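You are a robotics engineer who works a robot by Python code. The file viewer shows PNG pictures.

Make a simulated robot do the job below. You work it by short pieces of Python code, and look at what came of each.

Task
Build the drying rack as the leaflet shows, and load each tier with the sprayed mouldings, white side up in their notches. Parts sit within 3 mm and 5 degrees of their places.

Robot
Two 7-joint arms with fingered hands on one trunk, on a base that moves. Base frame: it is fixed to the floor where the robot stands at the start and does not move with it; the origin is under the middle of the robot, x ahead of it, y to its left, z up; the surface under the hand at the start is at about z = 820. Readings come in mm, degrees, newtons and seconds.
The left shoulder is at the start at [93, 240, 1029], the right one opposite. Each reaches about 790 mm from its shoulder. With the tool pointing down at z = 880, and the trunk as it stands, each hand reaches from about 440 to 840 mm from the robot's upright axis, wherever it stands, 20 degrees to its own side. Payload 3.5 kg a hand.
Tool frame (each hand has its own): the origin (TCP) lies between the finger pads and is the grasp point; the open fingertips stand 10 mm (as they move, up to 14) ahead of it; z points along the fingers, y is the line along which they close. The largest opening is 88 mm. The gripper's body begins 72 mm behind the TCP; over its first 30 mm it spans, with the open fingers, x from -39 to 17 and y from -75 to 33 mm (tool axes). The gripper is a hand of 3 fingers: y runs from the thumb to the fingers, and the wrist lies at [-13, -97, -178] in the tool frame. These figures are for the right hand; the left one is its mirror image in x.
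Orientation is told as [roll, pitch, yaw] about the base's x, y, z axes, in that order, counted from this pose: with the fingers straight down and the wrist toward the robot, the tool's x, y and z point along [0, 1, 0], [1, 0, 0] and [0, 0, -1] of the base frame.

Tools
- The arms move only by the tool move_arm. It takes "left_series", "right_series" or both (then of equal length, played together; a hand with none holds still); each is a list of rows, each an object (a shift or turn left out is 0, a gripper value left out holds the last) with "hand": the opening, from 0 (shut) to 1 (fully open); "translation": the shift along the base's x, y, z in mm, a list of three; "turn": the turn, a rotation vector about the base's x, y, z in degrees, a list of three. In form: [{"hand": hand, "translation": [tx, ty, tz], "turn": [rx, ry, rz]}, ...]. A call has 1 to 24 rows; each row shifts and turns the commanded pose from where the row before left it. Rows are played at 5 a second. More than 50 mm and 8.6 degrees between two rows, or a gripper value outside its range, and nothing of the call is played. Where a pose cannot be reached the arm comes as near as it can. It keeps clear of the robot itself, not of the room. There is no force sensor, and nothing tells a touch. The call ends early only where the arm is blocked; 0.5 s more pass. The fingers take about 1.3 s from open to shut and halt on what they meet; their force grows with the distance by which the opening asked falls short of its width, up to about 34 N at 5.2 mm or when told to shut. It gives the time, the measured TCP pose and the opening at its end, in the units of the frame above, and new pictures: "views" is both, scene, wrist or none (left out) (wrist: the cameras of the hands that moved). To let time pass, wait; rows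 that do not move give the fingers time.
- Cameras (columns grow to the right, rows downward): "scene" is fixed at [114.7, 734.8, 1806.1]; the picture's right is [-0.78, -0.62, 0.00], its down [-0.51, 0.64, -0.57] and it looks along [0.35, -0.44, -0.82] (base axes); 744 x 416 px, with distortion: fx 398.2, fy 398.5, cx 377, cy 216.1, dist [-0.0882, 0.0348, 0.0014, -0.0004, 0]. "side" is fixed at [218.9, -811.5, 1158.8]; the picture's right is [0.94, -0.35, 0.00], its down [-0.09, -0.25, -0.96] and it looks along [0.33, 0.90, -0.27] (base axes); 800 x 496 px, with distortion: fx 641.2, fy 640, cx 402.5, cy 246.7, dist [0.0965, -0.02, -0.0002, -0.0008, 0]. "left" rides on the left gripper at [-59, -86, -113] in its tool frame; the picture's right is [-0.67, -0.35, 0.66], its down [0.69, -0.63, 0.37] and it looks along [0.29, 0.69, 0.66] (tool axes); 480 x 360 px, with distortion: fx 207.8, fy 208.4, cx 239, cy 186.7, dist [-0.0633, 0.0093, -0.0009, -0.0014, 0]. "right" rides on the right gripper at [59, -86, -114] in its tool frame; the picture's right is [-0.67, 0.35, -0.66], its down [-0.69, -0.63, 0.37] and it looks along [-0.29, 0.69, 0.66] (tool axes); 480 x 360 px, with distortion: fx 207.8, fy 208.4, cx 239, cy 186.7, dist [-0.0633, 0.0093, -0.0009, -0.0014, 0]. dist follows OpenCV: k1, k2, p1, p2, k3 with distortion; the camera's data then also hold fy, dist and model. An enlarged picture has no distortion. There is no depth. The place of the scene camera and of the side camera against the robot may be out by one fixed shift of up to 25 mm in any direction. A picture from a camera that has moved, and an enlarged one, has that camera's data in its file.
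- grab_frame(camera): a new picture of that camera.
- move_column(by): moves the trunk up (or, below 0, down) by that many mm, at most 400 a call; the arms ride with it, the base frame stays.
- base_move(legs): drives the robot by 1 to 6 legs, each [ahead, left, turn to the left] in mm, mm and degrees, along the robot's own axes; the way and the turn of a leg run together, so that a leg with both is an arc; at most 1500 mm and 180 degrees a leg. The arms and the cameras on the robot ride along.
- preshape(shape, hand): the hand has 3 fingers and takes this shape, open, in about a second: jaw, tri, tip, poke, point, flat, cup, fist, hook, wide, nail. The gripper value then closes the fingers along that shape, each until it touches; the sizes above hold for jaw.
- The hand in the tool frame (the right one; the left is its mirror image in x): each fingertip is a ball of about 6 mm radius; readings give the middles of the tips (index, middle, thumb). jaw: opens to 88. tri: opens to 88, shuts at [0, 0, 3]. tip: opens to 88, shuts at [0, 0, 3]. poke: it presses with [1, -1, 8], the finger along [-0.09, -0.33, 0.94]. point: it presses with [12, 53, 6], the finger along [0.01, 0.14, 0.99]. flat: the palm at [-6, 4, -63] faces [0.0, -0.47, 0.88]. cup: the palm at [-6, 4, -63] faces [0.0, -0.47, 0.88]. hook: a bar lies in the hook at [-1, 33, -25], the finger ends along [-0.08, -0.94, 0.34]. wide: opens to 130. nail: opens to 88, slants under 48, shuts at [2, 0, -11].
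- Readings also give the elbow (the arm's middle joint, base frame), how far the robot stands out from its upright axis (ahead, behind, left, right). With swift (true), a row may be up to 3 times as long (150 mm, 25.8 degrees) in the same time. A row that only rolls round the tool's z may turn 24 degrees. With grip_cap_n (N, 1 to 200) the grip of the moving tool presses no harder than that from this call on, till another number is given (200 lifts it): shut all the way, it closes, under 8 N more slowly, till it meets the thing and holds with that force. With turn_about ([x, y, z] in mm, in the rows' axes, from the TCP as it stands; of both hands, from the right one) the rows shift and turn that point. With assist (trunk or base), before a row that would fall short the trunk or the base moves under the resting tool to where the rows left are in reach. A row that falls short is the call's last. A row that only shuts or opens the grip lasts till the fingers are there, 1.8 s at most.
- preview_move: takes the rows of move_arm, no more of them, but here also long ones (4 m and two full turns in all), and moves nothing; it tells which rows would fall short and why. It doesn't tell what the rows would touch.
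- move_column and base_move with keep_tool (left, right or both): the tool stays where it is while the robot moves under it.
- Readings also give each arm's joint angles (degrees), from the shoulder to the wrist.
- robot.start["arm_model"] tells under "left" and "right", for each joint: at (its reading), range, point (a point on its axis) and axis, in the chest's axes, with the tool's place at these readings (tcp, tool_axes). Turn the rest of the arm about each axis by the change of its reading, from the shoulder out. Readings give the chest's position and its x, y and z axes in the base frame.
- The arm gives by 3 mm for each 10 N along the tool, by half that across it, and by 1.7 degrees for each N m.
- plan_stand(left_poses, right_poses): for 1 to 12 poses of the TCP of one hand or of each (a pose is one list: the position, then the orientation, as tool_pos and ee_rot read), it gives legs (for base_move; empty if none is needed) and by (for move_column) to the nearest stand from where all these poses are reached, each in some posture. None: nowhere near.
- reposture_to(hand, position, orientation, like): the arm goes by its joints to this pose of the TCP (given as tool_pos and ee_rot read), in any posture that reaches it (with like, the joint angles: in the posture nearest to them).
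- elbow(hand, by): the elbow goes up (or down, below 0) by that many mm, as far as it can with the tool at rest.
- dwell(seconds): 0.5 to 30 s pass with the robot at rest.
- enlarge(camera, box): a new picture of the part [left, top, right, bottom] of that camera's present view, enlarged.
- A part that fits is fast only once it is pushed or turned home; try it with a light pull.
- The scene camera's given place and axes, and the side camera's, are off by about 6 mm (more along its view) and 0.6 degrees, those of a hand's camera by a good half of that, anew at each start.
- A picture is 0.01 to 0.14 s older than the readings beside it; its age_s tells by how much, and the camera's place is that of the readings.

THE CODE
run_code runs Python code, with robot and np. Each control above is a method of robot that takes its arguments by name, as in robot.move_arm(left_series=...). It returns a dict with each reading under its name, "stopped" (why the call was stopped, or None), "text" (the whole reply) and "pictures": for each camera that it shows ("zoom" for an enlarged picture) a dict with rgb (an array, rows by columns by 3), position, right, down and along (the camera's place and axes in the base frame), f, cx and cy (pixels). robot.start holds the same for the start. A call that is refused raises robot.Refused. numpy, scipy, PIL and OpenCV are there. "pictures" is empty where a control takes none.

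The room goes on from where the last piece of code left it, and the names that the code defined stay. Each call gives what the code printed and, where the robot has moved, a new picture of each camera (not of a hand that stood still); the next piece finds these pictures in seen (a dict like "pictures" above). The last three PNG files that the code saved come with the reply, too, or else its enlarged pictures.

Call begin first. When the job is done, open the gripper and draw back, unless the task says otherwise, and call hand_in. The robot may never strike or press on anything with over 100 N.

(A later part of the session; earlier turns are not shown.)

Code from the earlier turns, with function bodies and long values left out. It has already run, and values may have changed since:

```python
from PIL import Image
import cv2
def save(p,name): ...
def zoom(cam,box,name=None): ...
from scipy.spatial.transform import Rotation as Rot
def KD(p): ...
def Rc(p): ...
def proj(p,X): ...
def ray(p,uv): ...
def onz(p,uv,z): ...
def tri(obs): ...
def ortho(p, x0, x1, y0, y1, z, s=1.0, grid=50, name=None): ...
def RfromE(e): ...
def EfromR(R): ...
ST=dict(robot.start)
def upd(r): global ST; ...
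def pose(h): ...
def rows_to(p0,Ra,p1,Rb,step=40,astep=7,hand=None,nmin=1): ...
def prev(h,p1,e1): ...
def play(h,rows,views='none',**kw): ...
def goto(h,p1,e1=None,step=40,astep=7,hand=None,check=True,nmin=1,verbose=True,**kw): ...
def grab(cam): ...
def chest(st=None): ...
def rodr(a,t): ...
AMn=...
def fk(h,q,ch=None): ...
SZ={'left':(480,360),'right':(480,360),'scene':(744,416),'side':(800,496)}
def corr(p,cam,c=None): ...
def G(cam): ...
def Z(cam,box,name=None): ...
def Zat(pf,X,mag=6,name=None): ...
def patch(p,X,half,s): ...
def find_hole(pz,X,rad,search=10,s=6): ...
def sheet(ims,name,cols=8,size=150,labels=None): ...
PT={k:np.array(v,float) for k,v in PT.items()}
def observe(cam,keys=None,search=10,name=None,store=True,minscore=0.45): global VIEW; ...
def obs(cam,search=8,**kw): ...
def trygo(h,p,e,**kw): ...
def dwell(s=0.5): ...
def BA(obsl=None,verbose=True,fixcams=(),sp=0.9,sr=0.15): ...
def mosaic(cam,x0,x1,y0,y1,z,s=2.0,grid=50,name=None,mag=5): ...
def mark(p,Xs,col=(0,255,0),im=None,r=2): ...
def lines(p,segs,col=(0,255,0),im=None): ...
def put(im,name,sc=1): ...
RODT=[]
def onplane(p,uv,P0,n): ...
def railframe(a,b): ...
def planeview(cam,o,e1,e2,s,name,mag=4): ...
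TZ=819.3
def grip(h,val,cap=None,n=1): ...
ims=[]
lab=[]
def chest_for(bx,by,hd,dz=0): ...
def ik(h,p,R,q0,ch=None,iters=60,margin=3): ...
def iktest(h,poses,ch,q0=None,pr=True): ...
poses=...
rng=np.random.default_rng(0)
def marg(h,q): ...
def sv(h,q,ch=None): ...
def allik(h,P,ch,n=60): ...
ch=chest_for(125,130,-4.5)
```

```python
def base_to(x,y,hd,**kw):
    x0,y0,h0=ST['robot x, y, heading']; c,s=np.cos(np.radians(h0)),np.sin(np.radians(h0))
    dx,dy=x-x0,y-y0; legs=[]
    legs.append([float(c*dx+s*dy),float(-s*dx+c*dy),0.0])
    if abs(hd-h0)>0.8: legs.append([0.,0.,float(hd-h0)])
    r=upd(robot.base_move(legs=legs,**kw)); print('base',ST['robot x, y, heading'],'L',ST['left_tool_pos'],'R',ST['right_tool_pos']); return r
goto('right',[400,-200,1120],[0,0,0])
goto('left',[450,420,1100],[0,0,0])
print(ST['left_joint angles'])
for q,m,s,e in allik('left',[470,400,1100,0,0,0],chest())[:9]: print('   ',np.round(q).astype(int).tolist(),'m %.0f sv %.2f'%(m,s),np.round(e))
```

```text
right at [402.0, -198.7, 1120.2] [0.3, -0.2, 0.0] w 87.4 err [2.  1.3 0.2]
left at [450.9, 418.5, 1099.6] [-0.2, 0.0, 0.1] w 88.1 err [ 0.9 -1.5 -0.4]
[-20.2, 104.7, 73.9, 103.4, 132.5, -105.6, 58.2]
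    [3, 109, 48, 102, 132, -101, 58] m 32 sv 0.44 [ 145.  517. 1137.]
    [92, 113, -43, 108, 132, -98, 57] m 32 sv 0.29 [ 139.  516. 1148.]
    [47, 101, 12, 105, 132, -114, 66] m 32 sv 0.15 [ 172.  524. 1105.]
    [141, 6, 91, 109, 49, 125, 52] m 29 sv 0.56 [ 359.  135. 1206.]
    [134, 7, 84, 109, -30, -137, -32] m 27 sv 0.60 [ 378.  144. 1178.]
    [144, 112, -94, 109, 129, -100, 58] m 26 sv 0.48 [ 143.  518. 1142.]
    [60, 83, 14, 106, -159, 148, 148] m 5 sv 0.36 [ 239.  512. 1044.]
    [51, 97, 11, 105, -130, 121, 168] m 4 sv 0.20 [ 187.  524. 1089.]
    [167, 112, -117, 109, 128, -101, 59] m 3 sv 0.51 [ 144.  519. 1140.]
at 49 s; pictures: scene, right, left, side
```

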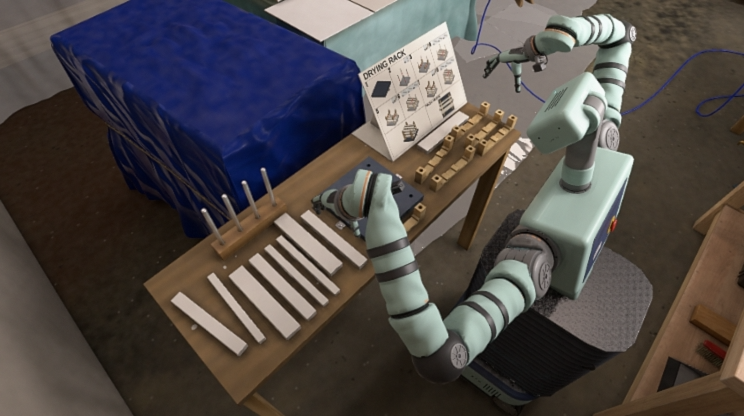

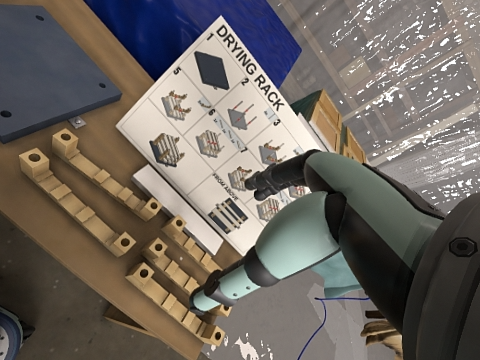

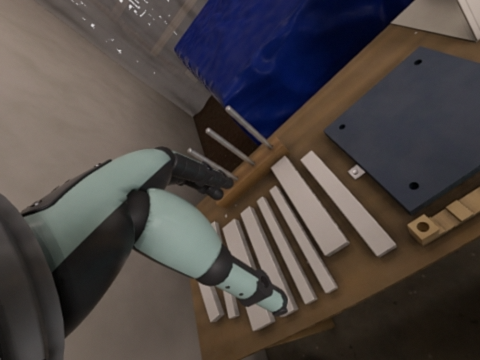

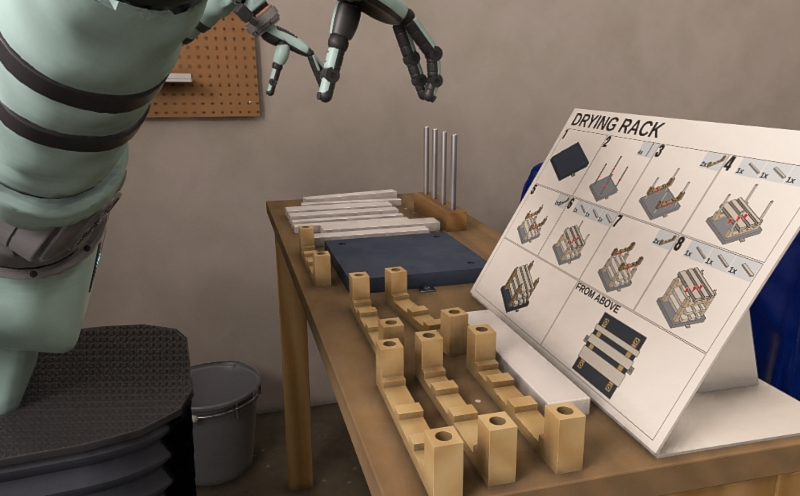

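```python
q,e,_=ik('left',np.array([490,330,1100.]),RfromE([0,0,0]),[110,90,-60,110,125,-105,80]); print(q,e)
r=upd(robot.reposture_to(hand='left',position=[490,330,1100],orientation=[0,0,0],like=q.tolist())); print(ST['left_joint angles'],ST['left_tool_pos'],ST['left_elbow'])
r=base_to(90,100,-4.5); print(r['text'])
```

```text
[ 110.3  101.5  -56.3  112.1  128.7 -104.2   73.2] 0.09397277685681286
[107.3, 101.6, -51.7, 112.5, 129.6, -105.7, 74.2] [489.0, 329.5, 1101.0] [195.4, 504.1, 1147.2]
base [90.1, 101.1, -4.7] L [604.2, 390.1, 1099.9] R [474.0, -129.4, 1120.6]
time_s: 54.3
left_tool_pos: [604.2, 390.1, 1099.9]
left_ee_rot: [-0.1, -0.1, -4.9]
left_gripper_width: 88.1
left_shape: jaw
left_fingertips: [[-4.8, 49.5, 2.2], [8.6, 50.1, 2.9], [-0.2, -50.3, 1.3]]
left_joint angles: [107.2, 101.6, -51.6, 112.5, 129.6, -105.7, 74.1]
left_elbow: [323.5, 591.8, 1146.1]
right_tool_pos: [474.0, -129.4, 1120.6]
right_ee_rot: [0.3, -0.2, -4.7]
right_gripper_width: 87.4
right_shape: jaw
right_fingertips: [[4.6, 49.4, 2.1], [-8.6, 49.5, 2.7], [-0.2, -50.2, 1.3]]
right_joint angles: [152.9, 91.9, -84.2, 129.0, -110.0, 110.5, -145.9]
right_elbow: [255.2, -385.9, 1218.1]
trunk travel left (down, up): [-123.0, 331.0]
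robot x, y, heading: [90.1, 101.1, -4.7]
stands out: [555.0, 264.0, 577.0, 535.0]
chest position: [148.2, 96.5, 1036.8]
chest axes: [[0.9546, -0.0771, -0.2877], [0.0804, 0.9968, -0.0003], [0.2868, -0.0229, 0.9577]]
at 54 s; pictures: scene, right, left, side
```

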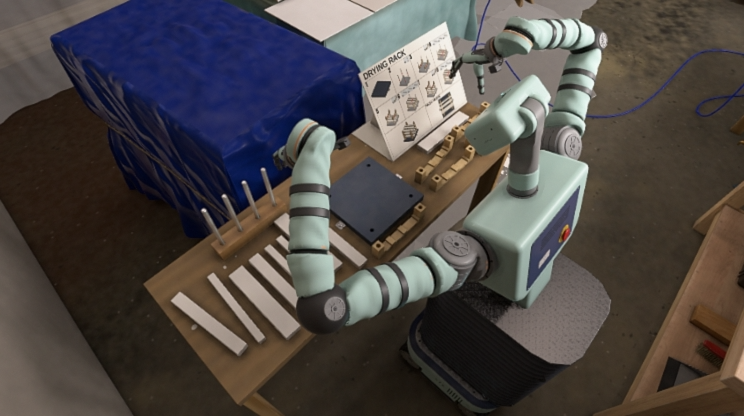

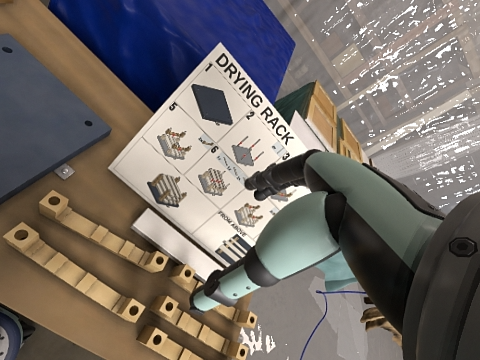

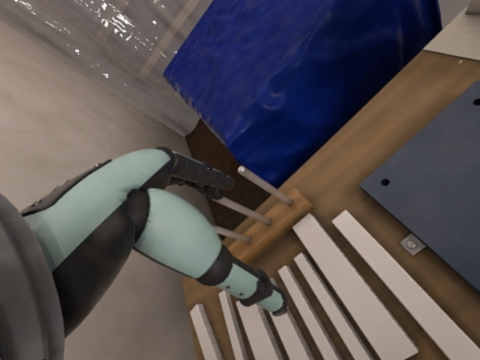

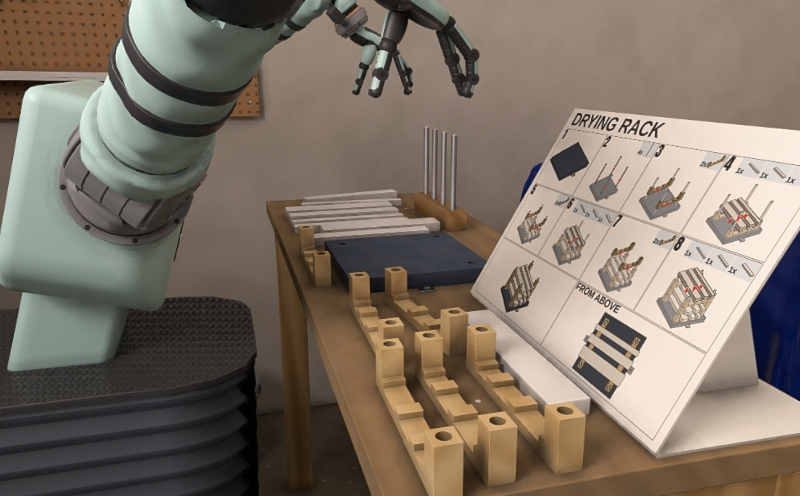

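```python
def toolview(cam,h,axis,name=None,s=2.2,mag=2.2):
    # picture of hand with tool-frame grid drawn on plane through the TCP
    p,R=pose(h); pf=G(cam); pz=Zat(pf,p+R@[0,-45,-95],mag)
    a=1 if axis=='y' else 0
    segs=[]
    for g in range(-200,101,50):
        A=np.zeros(3);B=np.zeros(3);A[a]=B[a]=g;A[2]=-250;B[2]=0; segs.append((p+R@A,p+R@B))
    for g in range(-250,1,50):
        A=np.zeros(3);B=np.zeros(3);A[2]=B[2]=g;A[a]=-200;B[a]=100; segs.append((p+R@A,p+R@B))
    im=cv2.addWeighted(pz['rgb'],0.6,lines(pz,segs),0.4,0)
    sg=1 if h=='right' else -1
    im=mark(pz,[p+R@np.array(t) for t in ST[h+'_fingertips']]+[p+R@[59*sg,-86,-114],p+R@[-13*sg,-97,-178],p+R@[-13*sg,-64,-134]],(255,0,0),im)
    if name: put(im,name,1.6)
    return pz
goto('left',[620,220,1000],[0,0,-15]); goto('left',[620,220,900]); obs('left',store=False); obs('right',store=False)
print(ST['left_joint angles'],ST['left_elbow'])
tv1=toolview('side','left','y','a.png')
goto('left',[560,260,900],[0,0,-100]); print(ST['left_joint angles'],ST['left_elbow']); obs('left',store=False)
tv2=toolview('side','left','x','b.png'); tv3=toolview('scene','left','y','c.png',mag=3)
```

```text
left at [620.1, 220.9, 999.9] [0.0, -0.1, -14.9] w 88.1 err [ 0.1  0.9 -0.1]
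left at [621.6, 220.5, 899.1] [0.0, -0.2, -14.9] w 88.1 err [ 1.6  0.5 -0.9]
left 27 {'BFL': [-0.9, -1.1], 'BFR': [-0.8, -0.8]}
right 28 {'BFL': [0.8, 3.3], 'BFR': [0.8, 2.8], 'r2a': [0.5, 2.3], 'r2b': [0.5, 1.9], 'r3a': [0.6, 2.4], 'r3b': [0.7, 2.1], 'r4a': [0.6, 1.9], 'r5a': [0.6, 2.0], 'r5b': [0.8, 2.1], 'r6a': [0.7, 2.1], 'r6b': [0.9, 2.2]}
[90.1, 74.4, -61.0, 127.9, 90.1, -90.8, 94.9] [442.5, 531.4, 1066.0]
left at [560.2, 259.6, 903.4] [-0.1, -0.1, -100.2] w 88.1 err [ 0.2 -0.4  3.4]
[72.8, 81.2, -43.6, 114.7, 145.1, -84.2, -22.8] [401.7, 572.4, 1039.4]
left 29 {'BFL': [0.6, 1.8], 'BNL': [0.4, 1.7], 'BNR': [0.5, 1.4], 'r1a': [0.4, 1.7], 'r1b': [0.4, 1.3], 'r2a': [0.3, 1.0], 'r2b': [0.3, 0.3], 'r3a': [0.5, 1.0], 'r3b': [0.4, -0.3], 'r4a': [0.2, -0.5], 'r4b': [0.0, -2.1], 'r5a': [0.2, -0.1], 'r6a': [0.5, -0.3]}
at 60 s; pictures: scene, left, side, a.png, b.png, c.png
```

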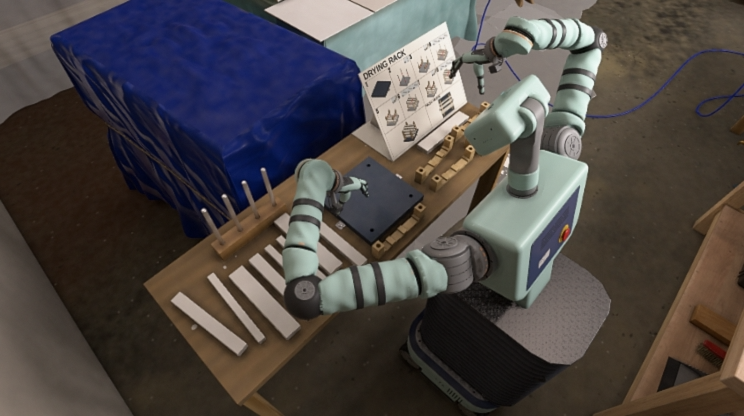

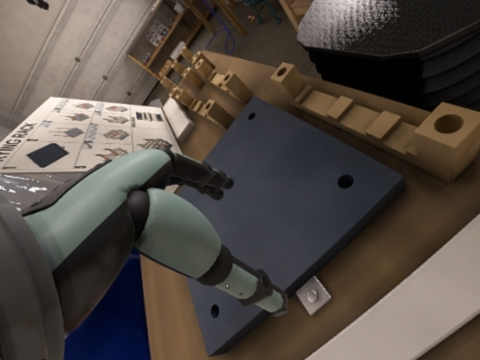

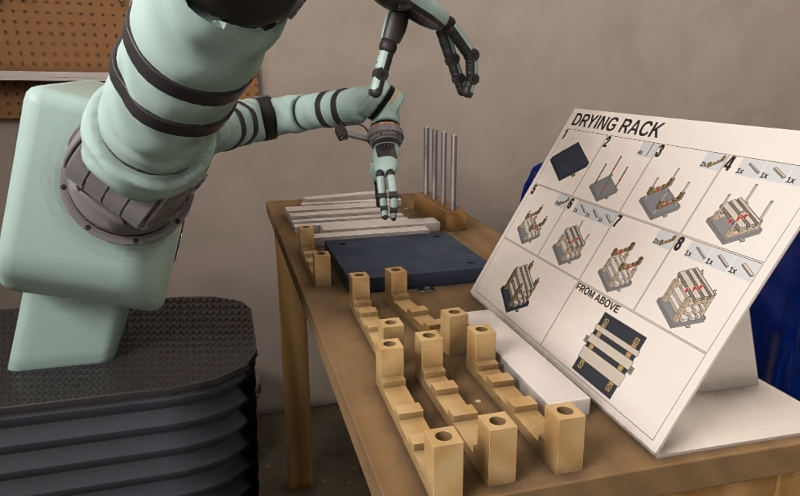

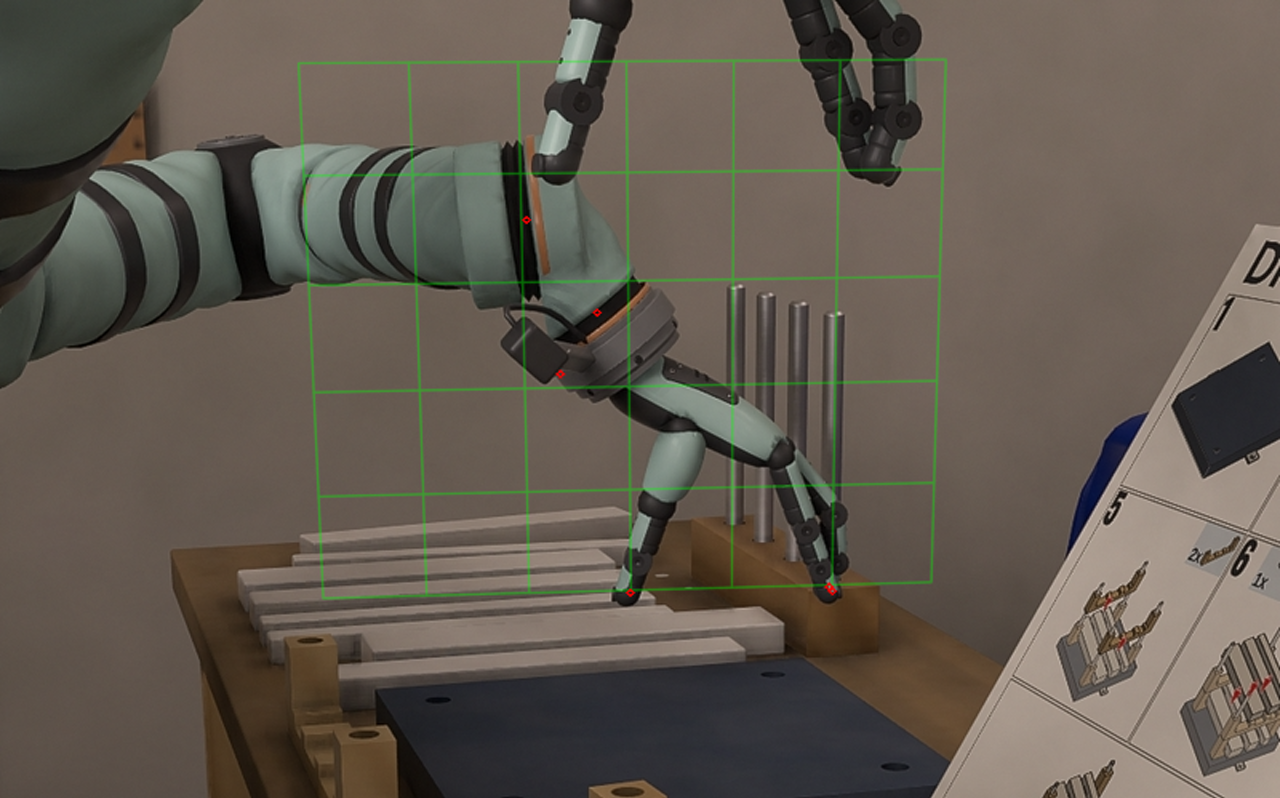

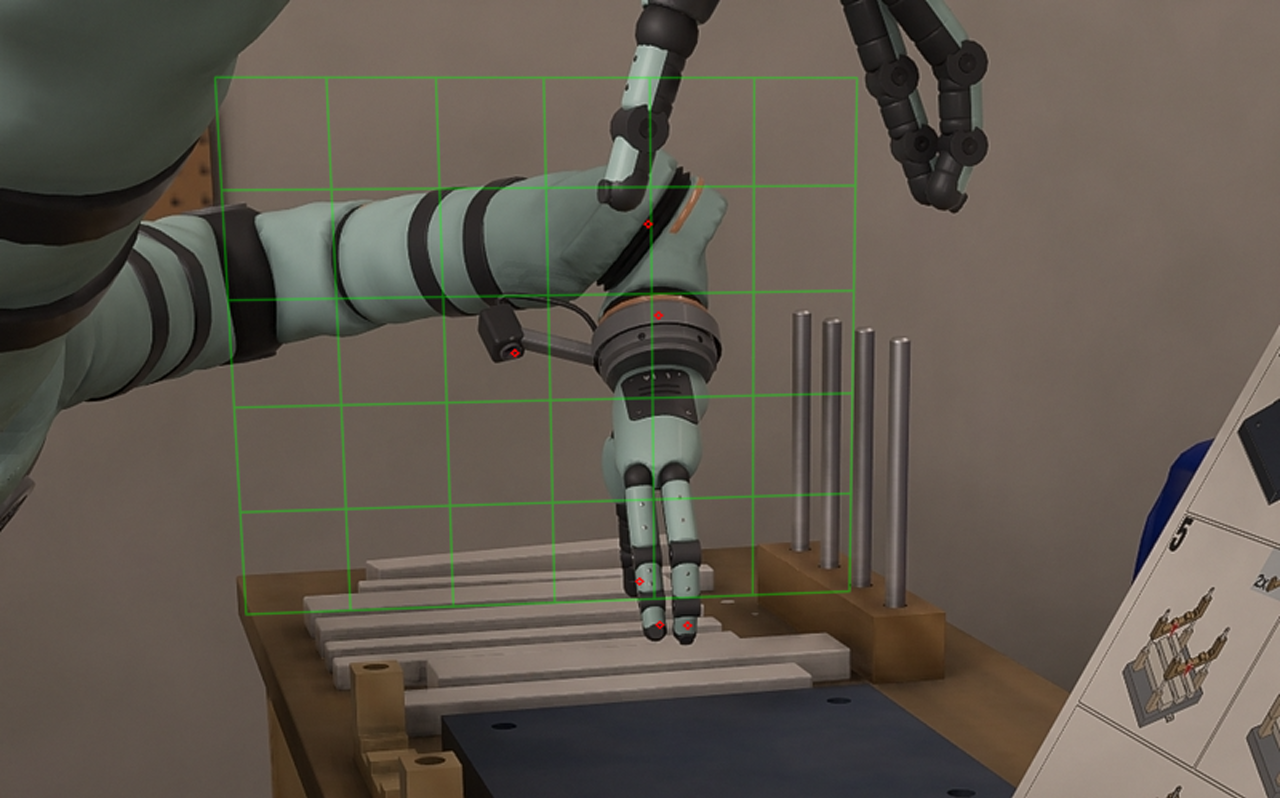

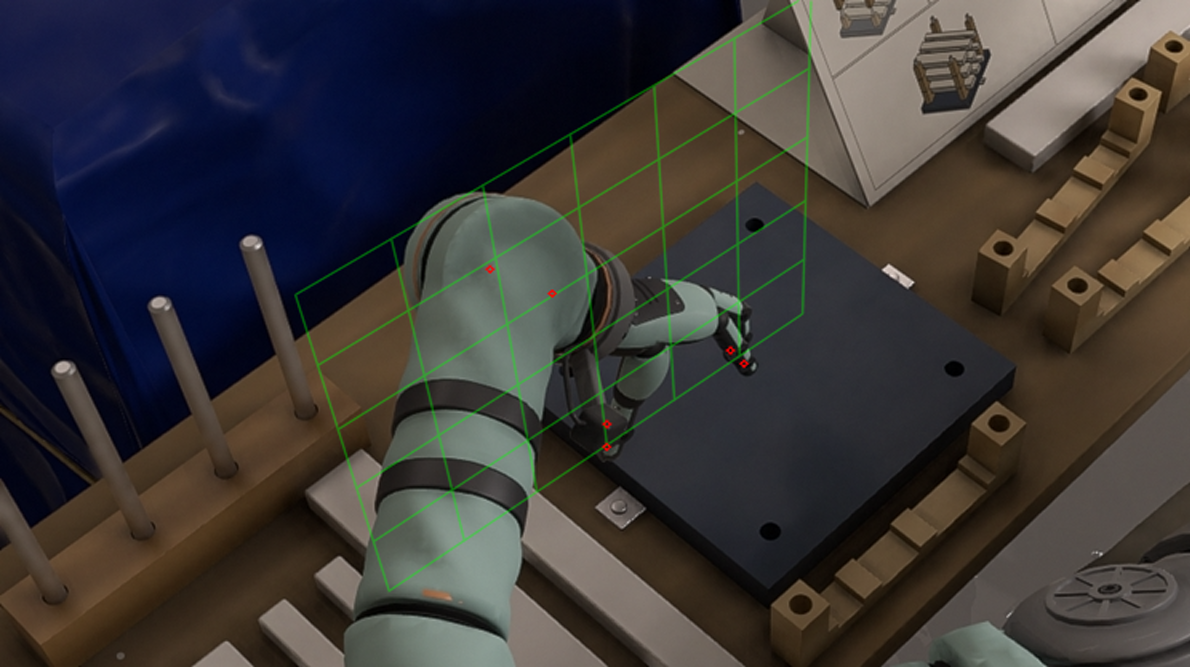

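```python
from scipy.spatial import ConvexHull
def tiles(pf,P,mag=5,pad=6):
    cam=pf['cam']; W,H=SZ[cam]; uv=proj(pf,P); uv=uv[(uv[:,0]>0)&(uv[:,0]<W)&(uv[:,1]>0)&(uv[:,1]<H)]
    w,h=W/mag,H/mag; out=[]
    if len(uv)==0: return out
    lo=uv.min(0)-pad; hi=uv.max(0)+pad
    nx=int(np.ceil((hi[0]-lo[0])/(w*0.88))); ny=int(np.ceil((hi[1]-lo[1])/(h*0.88)))
    for i in range(nx):
        for j in range(ny):
            cx=lo[0]+(i+.5)*(hi[0]-lo[0])/nx; cy=lo[1]+(j+.5)*(hi[1]-lo[1])/ny
            if not((abs(uv[:,0]-cx)<(hi[0]-lo[0])/nx/2)&(abs(uv[:,1]-cy)<(hi[1]-lo[1])/ny/2)).any(): continue
            l=np.clip(cx-w/2,0,W-w); t=np.clip(cy-h/2,0,H-h)
            z=corr(zoom(cam,[int(round(b)) for b in(l,t,l+w,t+h)]),cam,pf.get('c')); out.append(z)
    return out
class Convex:
    def __init__(s,V,keep=None,step=2.5): s.V=np.array(V,float); s.keep=keep; s.step=step
    def pts(s): 
        a=s.V[rng.integers(0,len(s.V),300)];b=s.V[rng.integers(0,len(s.V),300)];t=rng.random((300,1)); return np.r_[s.V,a*t+b*(1-t)]
    def samples(s,c):
        m=s.V.mean(0); d=m-c; d/=np.linalg.norm(d); e1=np.cross(d,[0.3,0.5,0.81]); e1/=np.linalg.norm(e1); e2=np.cross(d,e1)
        Y=s.V-c; uv=np.c_[Y@e1,Y@e2]/np.maximum(Y@d,1e-3)[:,None]; hv=ConvexHull(uv).vertices
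        A=s.V[hv];B=s.V[np.roll(hv,-1)]; L=np.linalg.norm(B-A,axis=1); X=[];T=[]
        for a,b,l in zip(A,B,L):
            n=int(l/s.step)
            if n==0:
                if l<0.7: continue
                n=1
            for t in(np.arange(n)+.5)/n: X.append(a+(b-a)*t);T.append((b-a)/l)
        X=np.array(X);T=np.array(T)
        if s.keep is not None: k=s.keep(X);X=X[k];T=T[k]
        return X,T
def rod_model(L=190,ch=2.0,keep=None):
    # origin at the TOP centre, z up
    th=np.linspace(0,2*np.pi,36,endpoint=False); V=[]
    for r,z in((6-ch,0),(6,-ch),(6,-L+ch),(6-ch,-L)): V+=list(np.c_[r*np.cos(th),r*np.sin(th),np.full(36,z)])
    return Convex(V,keep)
def mould_model(w,h=18,L=240,r=1.5):
    # origin bottom centre; x along the length
    V=[]; D=[d/np.linalg.norm(d) for d in np.array([[i,j,k] for i in(0,1,2) for j in(0,1,2) for k in(0,1,2) if max(i,j,k)==2],float)]
    for sx in(-1,1):
        for sy in(-1,1):
            for sz in(-1,1):
                S=np.array([sx,sy,sz]); V+=[S*(np.array([L/2,w/2,h/2])-r+r*d)+[0,0,h/2] for d in D]
    return Convex(V,step=3)
class Rail:
    # origin bottom centre; +x toward the narrow notch
    prof=[(-100,-76,50),(-76,-67,18),(-67,-21,12),(-21,-5,18),(-5,29,12),(29,45,18),(45,67,12),(67,76,18),(76,100,50)]
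    def __init__(s,holes=True):
        P=[(-100,0)]
        for a,b,h in s.prof: P+=[(a,h),(b,h)]
        P+=[(100,0)]; E=[]
        for i,(x,z) in enumerate(P):
            x2,z2=P[(i+1)%len(P)]
            for y in(-12,12): E.append(([x,y,z],[x2,y,z2]))
            if z!=12 and not(abs(x)==76 and z==18): E.append(([x,-12,z],[x,12,z]))
        X=[];T=[]
        for a,b in E:
            a=np.array(a,float);b=np.array(b,float);l=np.linalg.norm(b-a); n=max(1,int((l-2)/3))
            for t in(np.arange(n)+.5)/n: X.append(a+(b-a)/l*(1+t*(l-2)));T.append((b-a)/l)
        if holes:
            for x in(-88,88):
                for t in np.linspace(0,2*np.pi,24,endpoint=False): X.append([x+6.9*np.cos(t),6.9*np.sin(t),50]);T.append([-np.sin(t),np.cos(t),0])
        s.X=np.array(X);s.T=np.array(T); s.boxes=[(np.array([a,-12,0.])+.15*np.array([a==-100 or h>12,1,1]),np.array([b,12,h])-.15*np.array([b==100 or h>12,1,1])) for a,b,h in s.prof]
    def pts(s): return s.X
    def samples(s,c):
        d=c-s.X; vis=np.ones(len(d),bool)
        for lo,hi in s.boxes:
            t1=(lo-s.X)/(d+1e-9);t2=(hi-s.X)/(d+1e-9); tn=np.minimum(t1,t2).max(1);tf=np.maximum(t1,t2).min(1); vis&=~((tf>np.maximum(tn,0))&(tn<1))
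        return s.X[vis],s.T[vis]
def arm_caps(h):
    p,R=pose(h); sg=-1 if h=='left' else 1; T=lambda v:p+R@(np.array(v,float)*[sg,1,1])
    ft=[p+R@np.array(t) for t in ST[h+'_fingertips']]; w=T([-13,-97,-178]); el=np.array(ST[h+'_elbow']); _,_,pts,_=fk(h,ST[h+'_joint angles'])
    C=[(pts[1],el,52),(el,w,40),(w,T([-13,-62,-131]),36),(T([-13,-62,-131]),T([-13,-50,-115]),32),(T([-10,-45,-105]),T([-3,15,-68]),22),(T([62,-94,-121]),T([64,-99,-127]),17),(T([62,-90,-118]),T([0,-60,-120]),7)]
    for t,kn in zip(ST[h+'_fingertips'][:2],([6,22,-63],[-12,22,-63])):
        t=np.array(t)*[sg,1,1]; j1=t+[0,9,-11]; j2=np.array([(t[0]+kn[0])/2,max(t[1]+16,33),-30]); C+=[(T(t),T(j1),7),(T(j1),T(j2),7.5),(T(j2),T(kn),8)]
    t=np.array(ST[h+'_fingertips'][2])*[sg,1,1]; j1=t+[0,-6,-17]; j2=np.array([3,min(t[1]-12,-32),-45]); C+=[(T(t),T(j1),7),(T(j1),T(j2),8.5),(T(j2),T([3,-28,-75]),14)]
    return C
def occluded(X,c,caps):
    occ=np.zeros(len(X),bool); d=c-X; L=np.linalg.norm(d,axis=1); d=d/L[:,None]
    for a,b,r in caps:
        if min(np.linalg.norm(c-a),np.linalg.norm(c-b))<r+12: continue
        n=max(2,int(np.linalg.norm(b-a)/(r*0.5))+1)
        for q in np.linspace(a,b,n):
            t=np.clip(((q-X)*d).sum(1),0,L); occ|=np.linalg.norm(X+d*t[:,None]-q,axis=1)<r
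    return occ
def prep(p):
    if 'g' not in p: p['g']=cv2.GaussianBlur(np.sqrt(p['rgb'].astype(np.float32)+4)*16,(0,0),0.8)
    return p['g']
def fit(model,t0,R0_,pics,sig_t=(5,5,5),sig_r=(4,4,4),ranges=(4,2.5,1.5,1.0,0.6),caps=None,name=None,hide=None,pivot=None):
    t=np.array(t0,float).copy();R=np.array(R0_,float).copy(); caps=arm_caps('left')+arm_caps('right') if caps is None else caps
    sp=np.r_[np.array(sig_t,float),np.radians(sig_r)]
    for rg in ranges:
        M=[]
        for j,p in enumerate(pics):
            c=np.array(p['position']); X,T=model.samples((c-t)@R); Xw=X@R.T+t; Tw=T@R.T
            uv=proj(p,Xw); H,W=p['rgb'].shape[:2]; ppm=p['f']/np.maximum((Xw-c)@p['along'],1)
            mg=rg*ppm+3; k=(uv[:,0]>mg)&(uv[:,0]<W-mg)&(uv[:,1]>mg)&(uv[:,1]<H-mg)
            if hide is not None: k&=~hide(Xw,c)
            if k.sum(): k[k]=~occluded(Xw[k],c,caps)
            if k.sum()<2: continue
            X,Xw,Tw,uv,ppm=X[k],Xw[k],Tw[k],uv[k],ppm[k]
            tg=proj(p,Xw+Tw*0.3)-uv; tg/=np.linalg.norm(tg,axis=1)[:,None]+1e-9; nr=np.c_[-tg[:,1],tg[:,0]]
            ns=int(max(15,2*rg*ppm.mean()*2))|1; off=np.linspace(-rg,rg,ns); g=prep(p); acc=0
            for a in(-0.6,-0.3,0,0.3,0.6):
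                Q=uv[:,None,:]+nr[:,None,:]*(off[None,:]*ppm[:,None])[...,None]+(tg*a*ppm[:,None])[:,None,:]
                Q1=(Q+nr[:,None,:]*0.8).astype(np.float32);Q2=(Q-nr[:,None,:]*0.8).astype(np.float32)
                acc=acc+cv2.remap(g,Q1[...,0],Q1[...,1],cv2.INTER_CUBIC)-cv2.remap(g,Q2[...,0],Q2[...,1],cv2.INTER_CUBIC)
            gm=np.linalg.norm(acc/5,axis=2); sc=gm*np.exp(-0.5*(off/rg/0.9)**2); kk=sc[:,1:-1].argmax(1)+1; ii=np.arange(len(kk))
            y0,y1,y2=gm[ii,kk-1],gm[ii,kk],gm[ii,kk+1]; pk=(y1>=y0*.98)&(y1>=y2*.98); dl=np.clip(0.5*(y0-y2)/np.minimum(y0-2*y1+y2,-1e-6),-1,1)
            d=off[kk]+dl*(off[1]-off[0]); wq=np.clip((y1-2.0)/8,0,1)*pk
            M.append((j,X,uv+nr*(d*ppm)[:,None],nr,ppm,wq))
        if not M: raise RuntimeError('no edges')
        for it in range(6):
            A=[];b=[];Wt=[]
            for j,X,q,nr,ppm,wq in M:
                p=pics[j]; Xw=X@R.T+t; uv=proj(p,Xw); r=((uv-q)*nr).sum(1)/ppm
                Jx=np.stack([((proj(p,Xw+e*0.1)-uv)*nr).sum(1)/ppm/0.1 for e in np.eye(3)],1)
                A.append(np.c_[Jx,np.cross(Xw-t,Jx)]);b.append(r);Wt.append(wq)
            A=np.vstack(A);b=np.concatenate(b);w0=np.concatenate(Wt); cs=max(0.15,rg*(0.5 if it<2 else 0.25)); w=w0/(1+(b/cs)**2)**2/0.5**2
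            x=np.r_[t-t0,Rot.from_matrix(R@R0_.T).as_rotvec()]; Hs=A.T@(A*w[:,None])+np.diag(1/sp**2)
            dx=-np.linalg.solve(Hs,A.T@(w*b)+x/sp**2); t=t+dx[:3]; R=Rot.from_rotvec(dx[3:]).as_matrix()@R
    sd=np.sqrt(np.diag(np.linalg.inv(Hs))); st={}; i=0; ims=[]
    for j,X,q,nr,ppm,wq in M:
        r=b[i:i+len(X)]; i+=len(X); inl=(abs(r)<0.3)&(wq>0.2); s=st.setdefault(pics[j]['cam'],[0,0]); s[0]+=int(inl.sum()); s[1]+=len(X)
        if name:
            im=pics[j]['rgb'].copy()
            for u,o in zip(proj(pics[j],X@R.T+t),inl): cv2.circle(im,(int(u[0]*16),int(u[1]*16)),20,(0,255,0) if o else(255,0,0),-1,cv2.LINE_AA,4)
            ims.append(im)
    if name: sheet2(ims,name)
    return dict(t=t,R=R,sd=np.r_[sd[:3],np.degrees(sd[3:])],st=st)
def sheet2(ims,name,width=1600,h=400):
    ims=[cv2.resize(i,(int(i.shape[1]*h/i.shape[0]),h),interpolation=cv2.INTER_AREA) for i in ims]; rows=[[]]
    for i in ims:
        if sum(a.shape[1] for a in rows[-1])+i.shape[1]>width: rows.append([])
        rows[-1].append(i)
    wd=max(sum(a.shape[1] for a in r) for r in rows); out=np.zeros((h*len(rows),wd,3),np.uint8)
    for k,r in enumerate(rows): a=np.hstack(r); out[k*h:(k+1)*h,:a.shape[1]]=a
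    Image.fromarray(out).save(name)
def Rz(a): return Rot.from_euler('z',a,degrees=True).as_matrix()
def eul(R): return Rot.from_matrix(R).as_euler('xyz',degrees=True)
def rep(f): return 't %s rpy %s sd %s %s'%(np.round(f['t'],2).tolist(),np.round(eul(f['R']),2).tolist(),np.round(f['sd'],2).tolist(),f['st'])
def shots(model,t,R,cams,mags={'scene':6,'side':5,'left':3,'right':3}):
    P=model.pts()@R.T+t; out=[]
    for c in cams:
        pf=c if isinstance(c,dict) else G(c); out+=tiles(pf,P,mags[pf['cam']])
    return out
goto('left',[560,260,1050],[0,0,-60]); goto('left',[560,330,1080],[0,0,-5])
RAIL=Rail()
def railpose(n,narrow):
    a,b=PT[n+'a'],PT[n+'b']; d=(a-b) if narrow=='a' else (b-a); c=(a+b)/2; c[2]=TZ
    return c,Rz(np.degrees(np.arctan2(d[1],d[0])))
RAILS={n:railpose(n,e) for n,e in(('r1','a'),('r2','a'),('r3','b'),('r4','b'),('r5','a'),('r6','a'))}
t,R=RAILS['r3']; print(t,eul(R))
f=fit(RAIL,t+[1.5,-1,1],Rz(1)@R,shots(RAIL,t,R,['scene','side']),name='a.png'); print(rep(f))
RM=rod_model(keep=lambda X:X[:,2]>-150)
f=fit(RM,RODT[0]+[1,1,1],np.eye(3),shots(RM,RODT[0],np.eye(3),['scene','side','left']),name='b.png',sig_r=(3,3,0.01)); print(rep(f))
```

```text
left at [558.8, 259.5, 1048.2] [-0.2, 0.4, -59.8] w 88.1 err [-1.2 -0.5 -1.8]
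left at [560.2, 330.9, 1080.3] [0.2, -0.3, -5.1] w 88.1 err [0.2 0.9 0.3]
[497.3 -74.5 819.3] [  0.    0.  -87.1]
t [497.57, -74.33, 819.27] rpy [0.39, 0.07, -87.07] sd [0.06, 0.07, 0.05, 0.04, 0.11, 0.03] {'scene': [375, 660], 'side': [341, 596]}
t [750.28, 384.31, 1014.65] rpy [0.04, -0.01, -0.0] sd [0.1, 0.12, 0.29, 0.07, 0.06, 0.01] {'scene': [129, 136], 'side': [187, 198], 'left': [11, 70]}
at 64 s; pictures: scene, left, side, a.png, b.png
```

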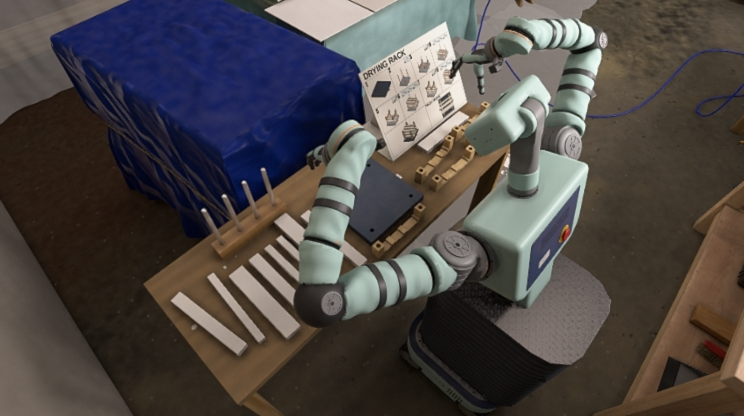

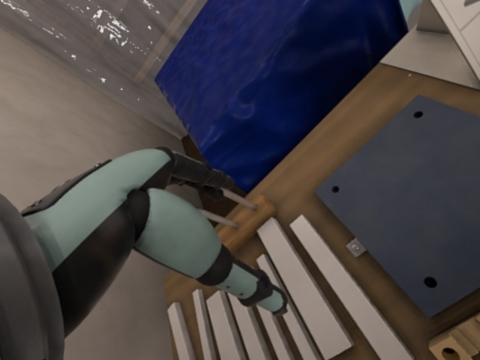

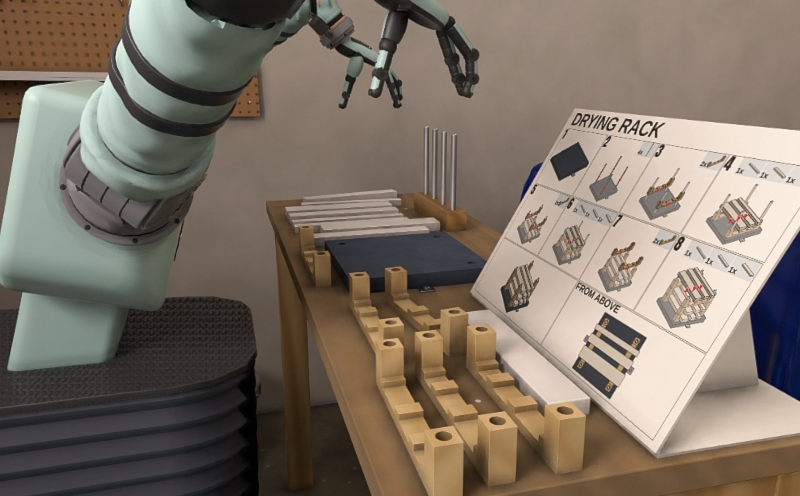

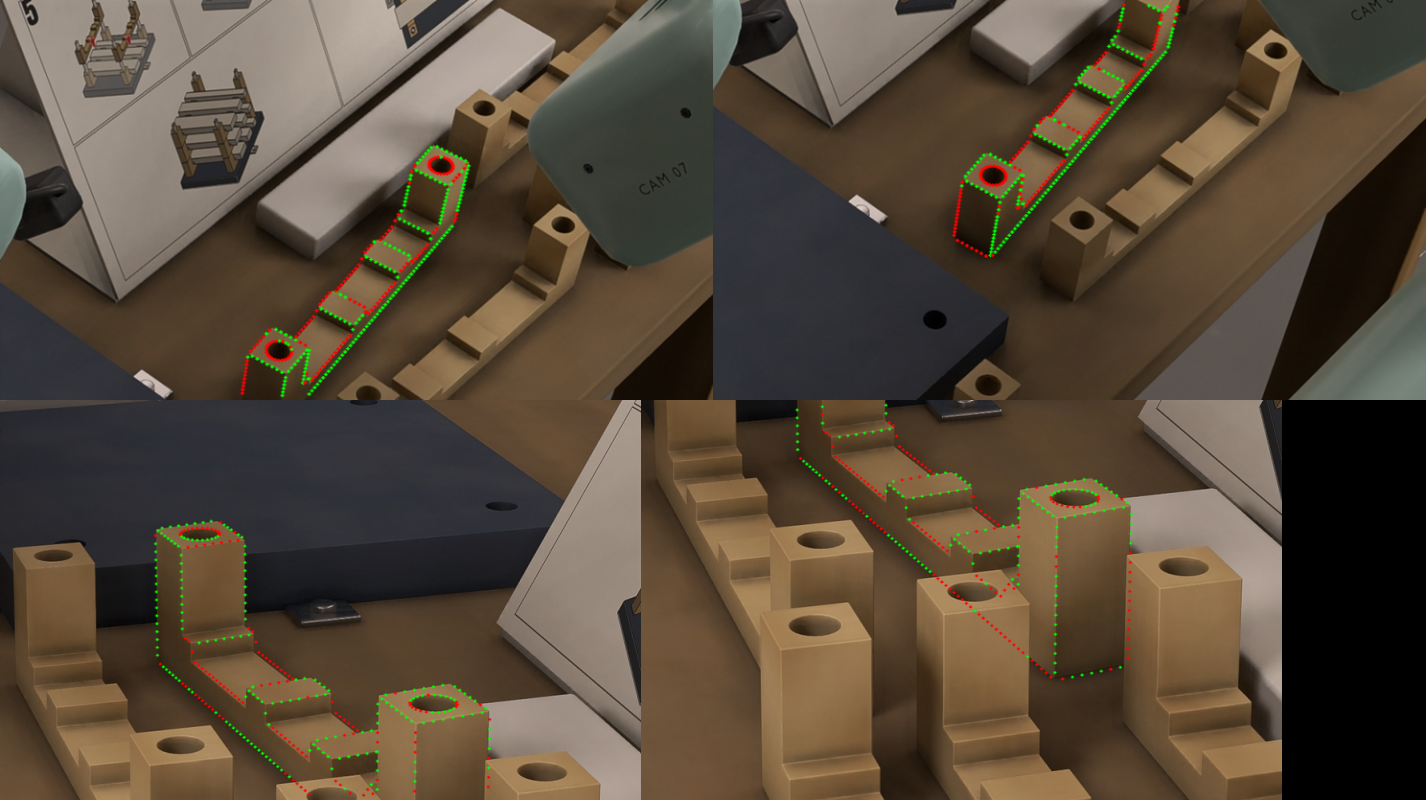

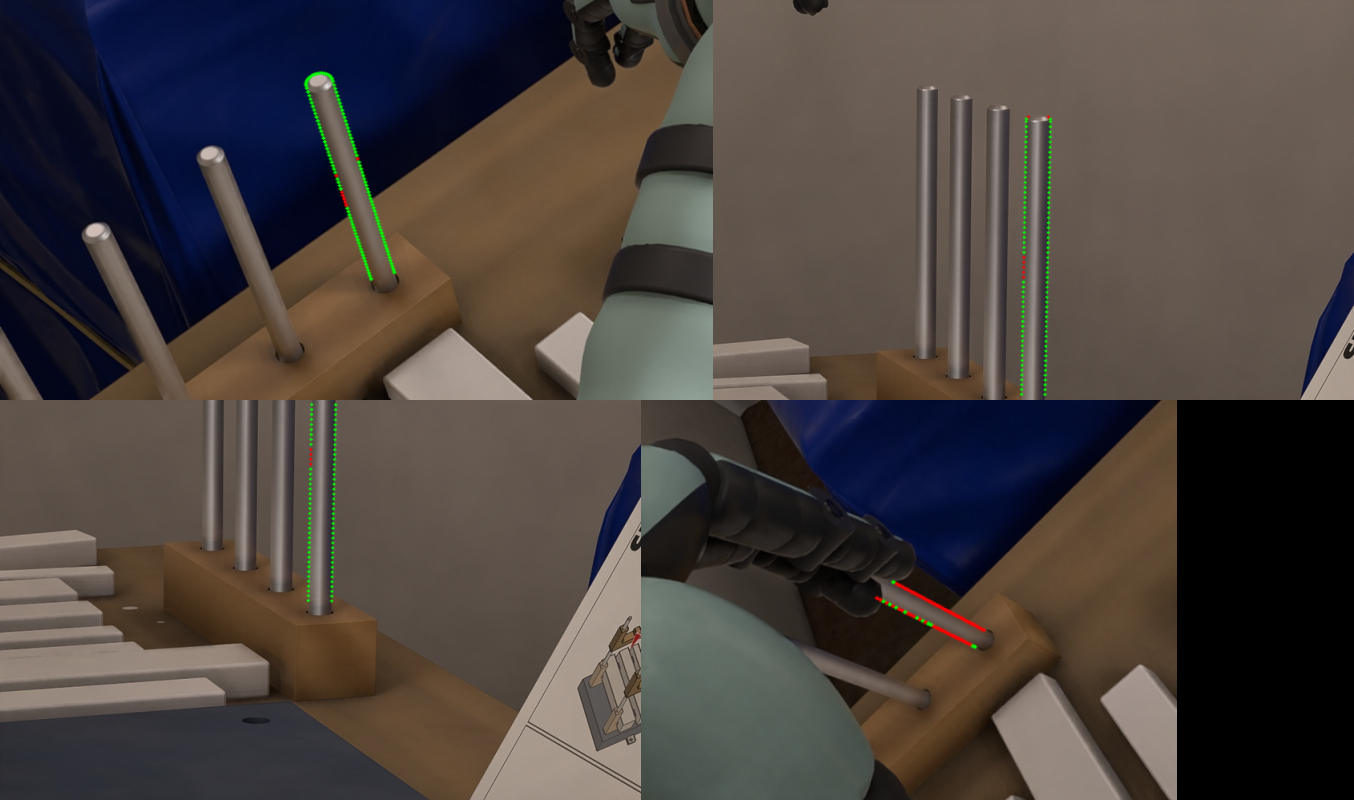

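```python
class Rail:
    def __init__(s,hw=11.75,hr=6.75,hn=12,hg=18,cl=1.0):
        s.prof=[(-88-hw,-88+hw,50),(-88+hw,-66-cl,hg),(-66-cl,-22+cl,hn),(-22+cl,-4-cl,hg),(-4-cl,28+cl,hn),(28+cl,46-cl,hg),(46-cl,66+cl,hn),(66+cl,88-hw,hg),(88-hw,88+hw,50)]
        P=[(-88-hw,0)]
        for a,b,h in s.prof: P+=[(a,h),(b,h)]
        P+=[(88+hw,0)]; E=[]
        for i,(x,z) in enumerate(P):
            x2,z2=P[(i+1)%len(P)]
            for y in(-hw,hw): E.append(([x,y,z],[x2,y,z2]))
            if z!=hn and not(abs(x)==88-hw and z==hg): E.append(([x,-hw,z],[x,hw,z]))
        X=[];T=[]
        for a,b in E:
            a=np.array(a,float);b=np.array(b,float);l=np.linalg.norm(b-a); n=max(1,int((l-2)/3))
            for t in(np.arange(n)+.5)/n: X.append(a+(b-a)/l*(1+t*(l-2)));T.append((b-a)/l)
        for x in(-88,88):
            for t in np.linspace(0,2*np.pi,24,endpoint=False): X.append([x+hr*np.cos(t),hr*np.sin(t),50]);T.append([-np.sin(t),np.cos(t),0])
        s.X=np.array(X);s.T=np.array(T); s.boxes=[(np.array([a,-hw,0.])+.15*np.array([h>hn,1,1]),np.array([b,hw,h])-.15*np.array([h>hn,1,1])) for a,b,h in s.prof]
    def pts(s): return s.X
    def samples(s,c):
        d=c-s.X; vis=np.ones(len(d),bool)
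        for lo,hi in s.boxes:
            t1=(lo-s.X)/(d+1e-9);t2=(hi-s.X)/(d+1e-9); tn=np.minimum(t1,t2).max(1);tf=np.maximum(t1,t2).min(1); vis&=~((tf>np.maximum(tn,0))&(tn<1))
        return s.X[vis],s.T[vis]
t,R=RAILS['r3']; pics=shots(RAIL,t,R,['scene','side'])
for kw in({},{'hw':11.6},{'hw':11.9},{'hn':12.5},{'hn':11.5},{'hg':18.5},{'hg':19},{'hr':6.6},{'cl':0.75},{'cl':1.25},{'cl':1.5}):
    print(kw,rep(fit(Rail(**kw),t,R,pics,ranges=(1,0.6))))
MO={'M1':(555,353,-4,32),'W1':(598,407,-4.5,44),'N1':(555,457,-4.5,20),'N2':(557,497,-4.5,20),'M2':(562,543,-4.5,32),'W2':(566,602,-4.5,44),'N3':(610,658,-7,20),'M3':(631,730,5,32),'W3':(548,-213,85.5,44)}
for n in('W2','N3','M3'):
    x,y,a,w=MO[n]; t=np.array([x,y,TZ]); pics=shots(mould_model(w),t,Rz(a),['scene']); f=fit(mould_model(w),t,Rz(a),pics,sig_t=(5,5,.01),sig_r=(.01,.01,3),name='a.png')
    for dw,h,r in((0,18,1.5),(0,17,1.5),(0,19,1.5),(0,20,1.5),(0,18,2.5),(0,19,2.5),(-.5,18,1.5),(.5,18,1.5)):
        print(n,dw,h,r,rep(fit(mould_model(w+dw,h,240,r),f['t'],f['R'],pics,sig_t=(5,5,.01),sig_r=(.01,.01,3),ranges=(1.5,1,0.6))))
```

```text
{} t [497.32, -74.29, 819.25] rpy [0.17, 0.07, -87.04] sd [0.05, 0.07, 0.05, 0.04, 0.12, 0.03] {'scene': [420, 658], 'side': [345, 594]}
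{'hw': 11.6} t [497.16, -74.3, 819.31] rpy [-0.3, 0.05, -87.03] sd [0.06, 0.08, 0.05, 0.04, 0.12, 0.03] {'scene': [351, 659], 'side': [288, 595]}
{'hw': 11.9} t [497.48, -74.34, 819.24] rpy [0.36, 0.04, -87.06] sd [0.05, 0.06, 0.05, 0.04, 0.1, 0.03] {'scene': [438, 658], 'side': [393, 594]}
{'hn': 12.5} t [497.34, -74.3, 819.28] rpy [0.14, 0.07, -87.03] sd [0.06, 0.07, 0.05, 0.04, 0.12, 0.03] {'scene': [396, 658], 'side': [389, 597]}
{'hn': 11.5} t [497.33, -74.29, 819.25] rpy [0.12, 0.05, -87.02] sd [0.05, 0.07, 0.05, 0.04, 0.11, 0.03] {'scene': [441, 658], 'side': [331, 594]}
{'hg': 18.5} t [497.31, -74.25, 819.21] rpy [0.03, 0.07, -87.02] sd [0.06, 0.09, 0.06, 0.04, 0.12, 0.03] {'scene': [373, 652], 'side': [303, 588]}
{'hg': 19} t [497.27, -74.41, 819.36] rpy [0.06, -0.03, -87.06] sd [0.06, 0.09, 0.06, 0.04, 0.12, 0.03] {'scene': [359, 648], 'side': [284, 587]}
{'hr': 6.6} t [497.31, -74.32, 819.29] rpy [0.13, 0.04, -87.04] sd [0.05, 0.07, 0.05, 0.04, 0.11, 0.03] {'scene': [456, 658], 'side': [361, 594]}
{'cl': 0.75} t [497.3, -74.43, 819.39] rpy [0.09, -0.0, -87.05] sd [0.06, 0.07, 0.05, 0.04, 0.12, 0.03] {'scene': [409, 659], 'side': [360, 595]}
{'cl': 1.25} t [497.32, -74.26, 819.2] rpy [0.17, 0.07, -87.04] sd [0.06, 0.07, 0.05, 0.04, 0.12, 0.03] {'scene': [392, 658], 'side': [302, 594]}
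{'cl': 1.5} t [497.29, -74.45, 819.36] rpy [0.08, -0.04, -87.05] sd [0.06, 0.08, 0.05, 0.04, 0.12, 0.03] {'scene': [367, 670], 'side': [291, 604]}
W2 0 18 1.5 t [567.53, 601.21, 819.3] rpy [0.0, -0.0, -4.09] sd [0.14, 0.08, 0.01, 0.01, 0.01, 0.06] {'scene': [93, 250]}
W2 0 17 1.5 t [567.46, 601.17, 819.3] rpy [0.0, -0.0, -4.05] sd [0.17, 0.08, 0.01, 0.01, 0.01, 0.06] {'scene': [77, 249]}
W2 0 19 1.5 t [567.47, 601.31, 819.3] rpy [0.0, -0.0, -4.13] sd [0.17, 0.08, 0.01, 0.01, 0.01, 0.05] {'scene': [87, 249]}
W2 0 20 1.5 t [567.48, 601.38, 819.3] rpy [0.0, -0.0, -4.17] sd [0.16, 0.07, 0.01, 0.01, 0.01, 0.05] {'scene': [98, 249]}
W2 0 18 2.5 t [567.17, 601.25, 819.3] rpy [0.0, -0.0, -3.99] sd [0.17, 0.08, 0.01, 0.01, 0.01, 0.06] {'scene': [87, 263]}
W2 0 19 2.5 t [567.31, 601.3, 819.3] rpy [0.0, -0.0, -4.03] sd [0.16, 0.08, 0.01, 0.01, 0.01, 0.06] {'scene': [93, 263]}
W2 -0.5 18 1.5 t [567.51, 601.09, 819.3] rpy [0.0, -0.0, -3.91] sd [0.15, 0.09, 0.01, 0.01, 0.01, 0.06] {'scene': [83, 249]}
W2 0.5 18 1.5 t [567.53, 601.29, 819.3] rpy [0.0, -0.0, -4.26] sd [0.13, 0.06, 0.01, 0.01, 0.01, 0.05] {'scene': [139, 250]}
N3 0 18 1.5 t [611.07, 658.3, 819.3] rpy [0.0, 0.0, -7.28] sd [0.26, 0.05, 0.01, 0.01, 0.01, 0.03] {'scene': [242, 246]}
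N3 0 17 1.5 t [611.71, 658.2, 819.3] rpy [0.0, 0.0, -7.28] sd [0.24, 0.05, 0.01, 0.01, 0.01, 0.03] {'scene': [241, 244]}
N3 0 19 1.5 t [610.4, 658.4, 819.3] rpy [0.0, 0.0, -7.28] sd [0.26, 0.05, 0.01, 0.01, 0.01, 0.03] {'scene': [240, 246]}
N3 0 20 1.5 t [609.75, 658.5, 819.3] rpy [0.0, 0.0, -7.29] sd [0.25, 0.04, 0.01, 0.01, 0.01, 0.03] {'scene': [242, 247]}
N3 0 18 2.5 t [611.6, 658.22, 819.3] rpy [0.0, 0.0, -7.28] sd [0.19, 0.04, 0.01, 0.01, 0.01, 0.03] {'scene': [251, 262]}
N3 0 19 2.5 t [610.94, 658.32, 819.3] rpy [0.0, 0.0, -7.28] sd [0.19, 0.04, 0.01, 0.01, 0.01, 0.03] {'scene': [254, 262]}
N3 -0.5 18 1.5 t [611.08, 658.28, 819.3] rpy [0.0, 0.0, -7.09] sd [0.25, 0.08, 0.01, 0.01, 0.01, 0.05] {'scene': [93, 246]}
N3 0.5 18 1.5 t [611.07, 658.29, 819.3] rpy [0.0, 0.0, -7.44] sd [0.25, 0.07, 0.01, 0.01, 0.01, 0.04] {'scene': [139, 246]}
M3 0 18 1.5 t [631.9, 729.49, 819.3] rpy [0.0, -0.0, 5.21] sd [0.15, 0.04, 0.01, 0.01, 0.01, 0.03] {'scene': [283, 284]}
M3 0 17 1.5 t [631.87, 729.45, 819.3] rpy [0.0, -0.0, 5.25] sd [0.18, 0.04, 0.01, 0.01, 0.01, 0.03] {'scene': [251, 283]}
M3 0 19 1.5 t [631.86, 729.53, 819.3] rpy [0.0, -0.0, 5.19] sd [0.18, 0.03, 0.01, 0.01, 0.01, 0.03] {'scene': [273, 284]}
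M3 0 20 1.5 t [631.85, 729.56, 819.3] rpy [0.0, -0.0, 5.18] sd [0.18, 0.03, 0.01, 0.01, 0.01, 0.03] {'scene': [273, 284]}
M3 0 18 2.5 t [632.46, 729.51, 819.3] rpy [0.0, -0.0, 5.27] sd [0.17, 0.04, 0.01, 0.01, 0.01, 0.03] {'scene': [230, 299]}
M3 0 19 2.5 t [631.68, 729.49, 819.3] rpy [0.0, -0.0, 5.24] sd [0.16, 0.04, 0.01, 0.01, 0.01, 0.03] {'scene': [285, 299]}
M3 -0.5 18 1.5 t [631.9, 729.5, 819.3] rpy [0.0, -0.0, 5.41] sd [0.15, 0.06, 0.01, 0.01, 0.01, 0.04] {'scene': [125, 285]}
M3 0.5 18 1.5 t [631.91, 729.49, 819.3] rpy [0.0, -0.0, 5.05] sd [0.15, 0.05, 0.01, 0.01, 0.01, 0.03] {'scene': [191, 284]}
at 64 s; pictures: a.png
```

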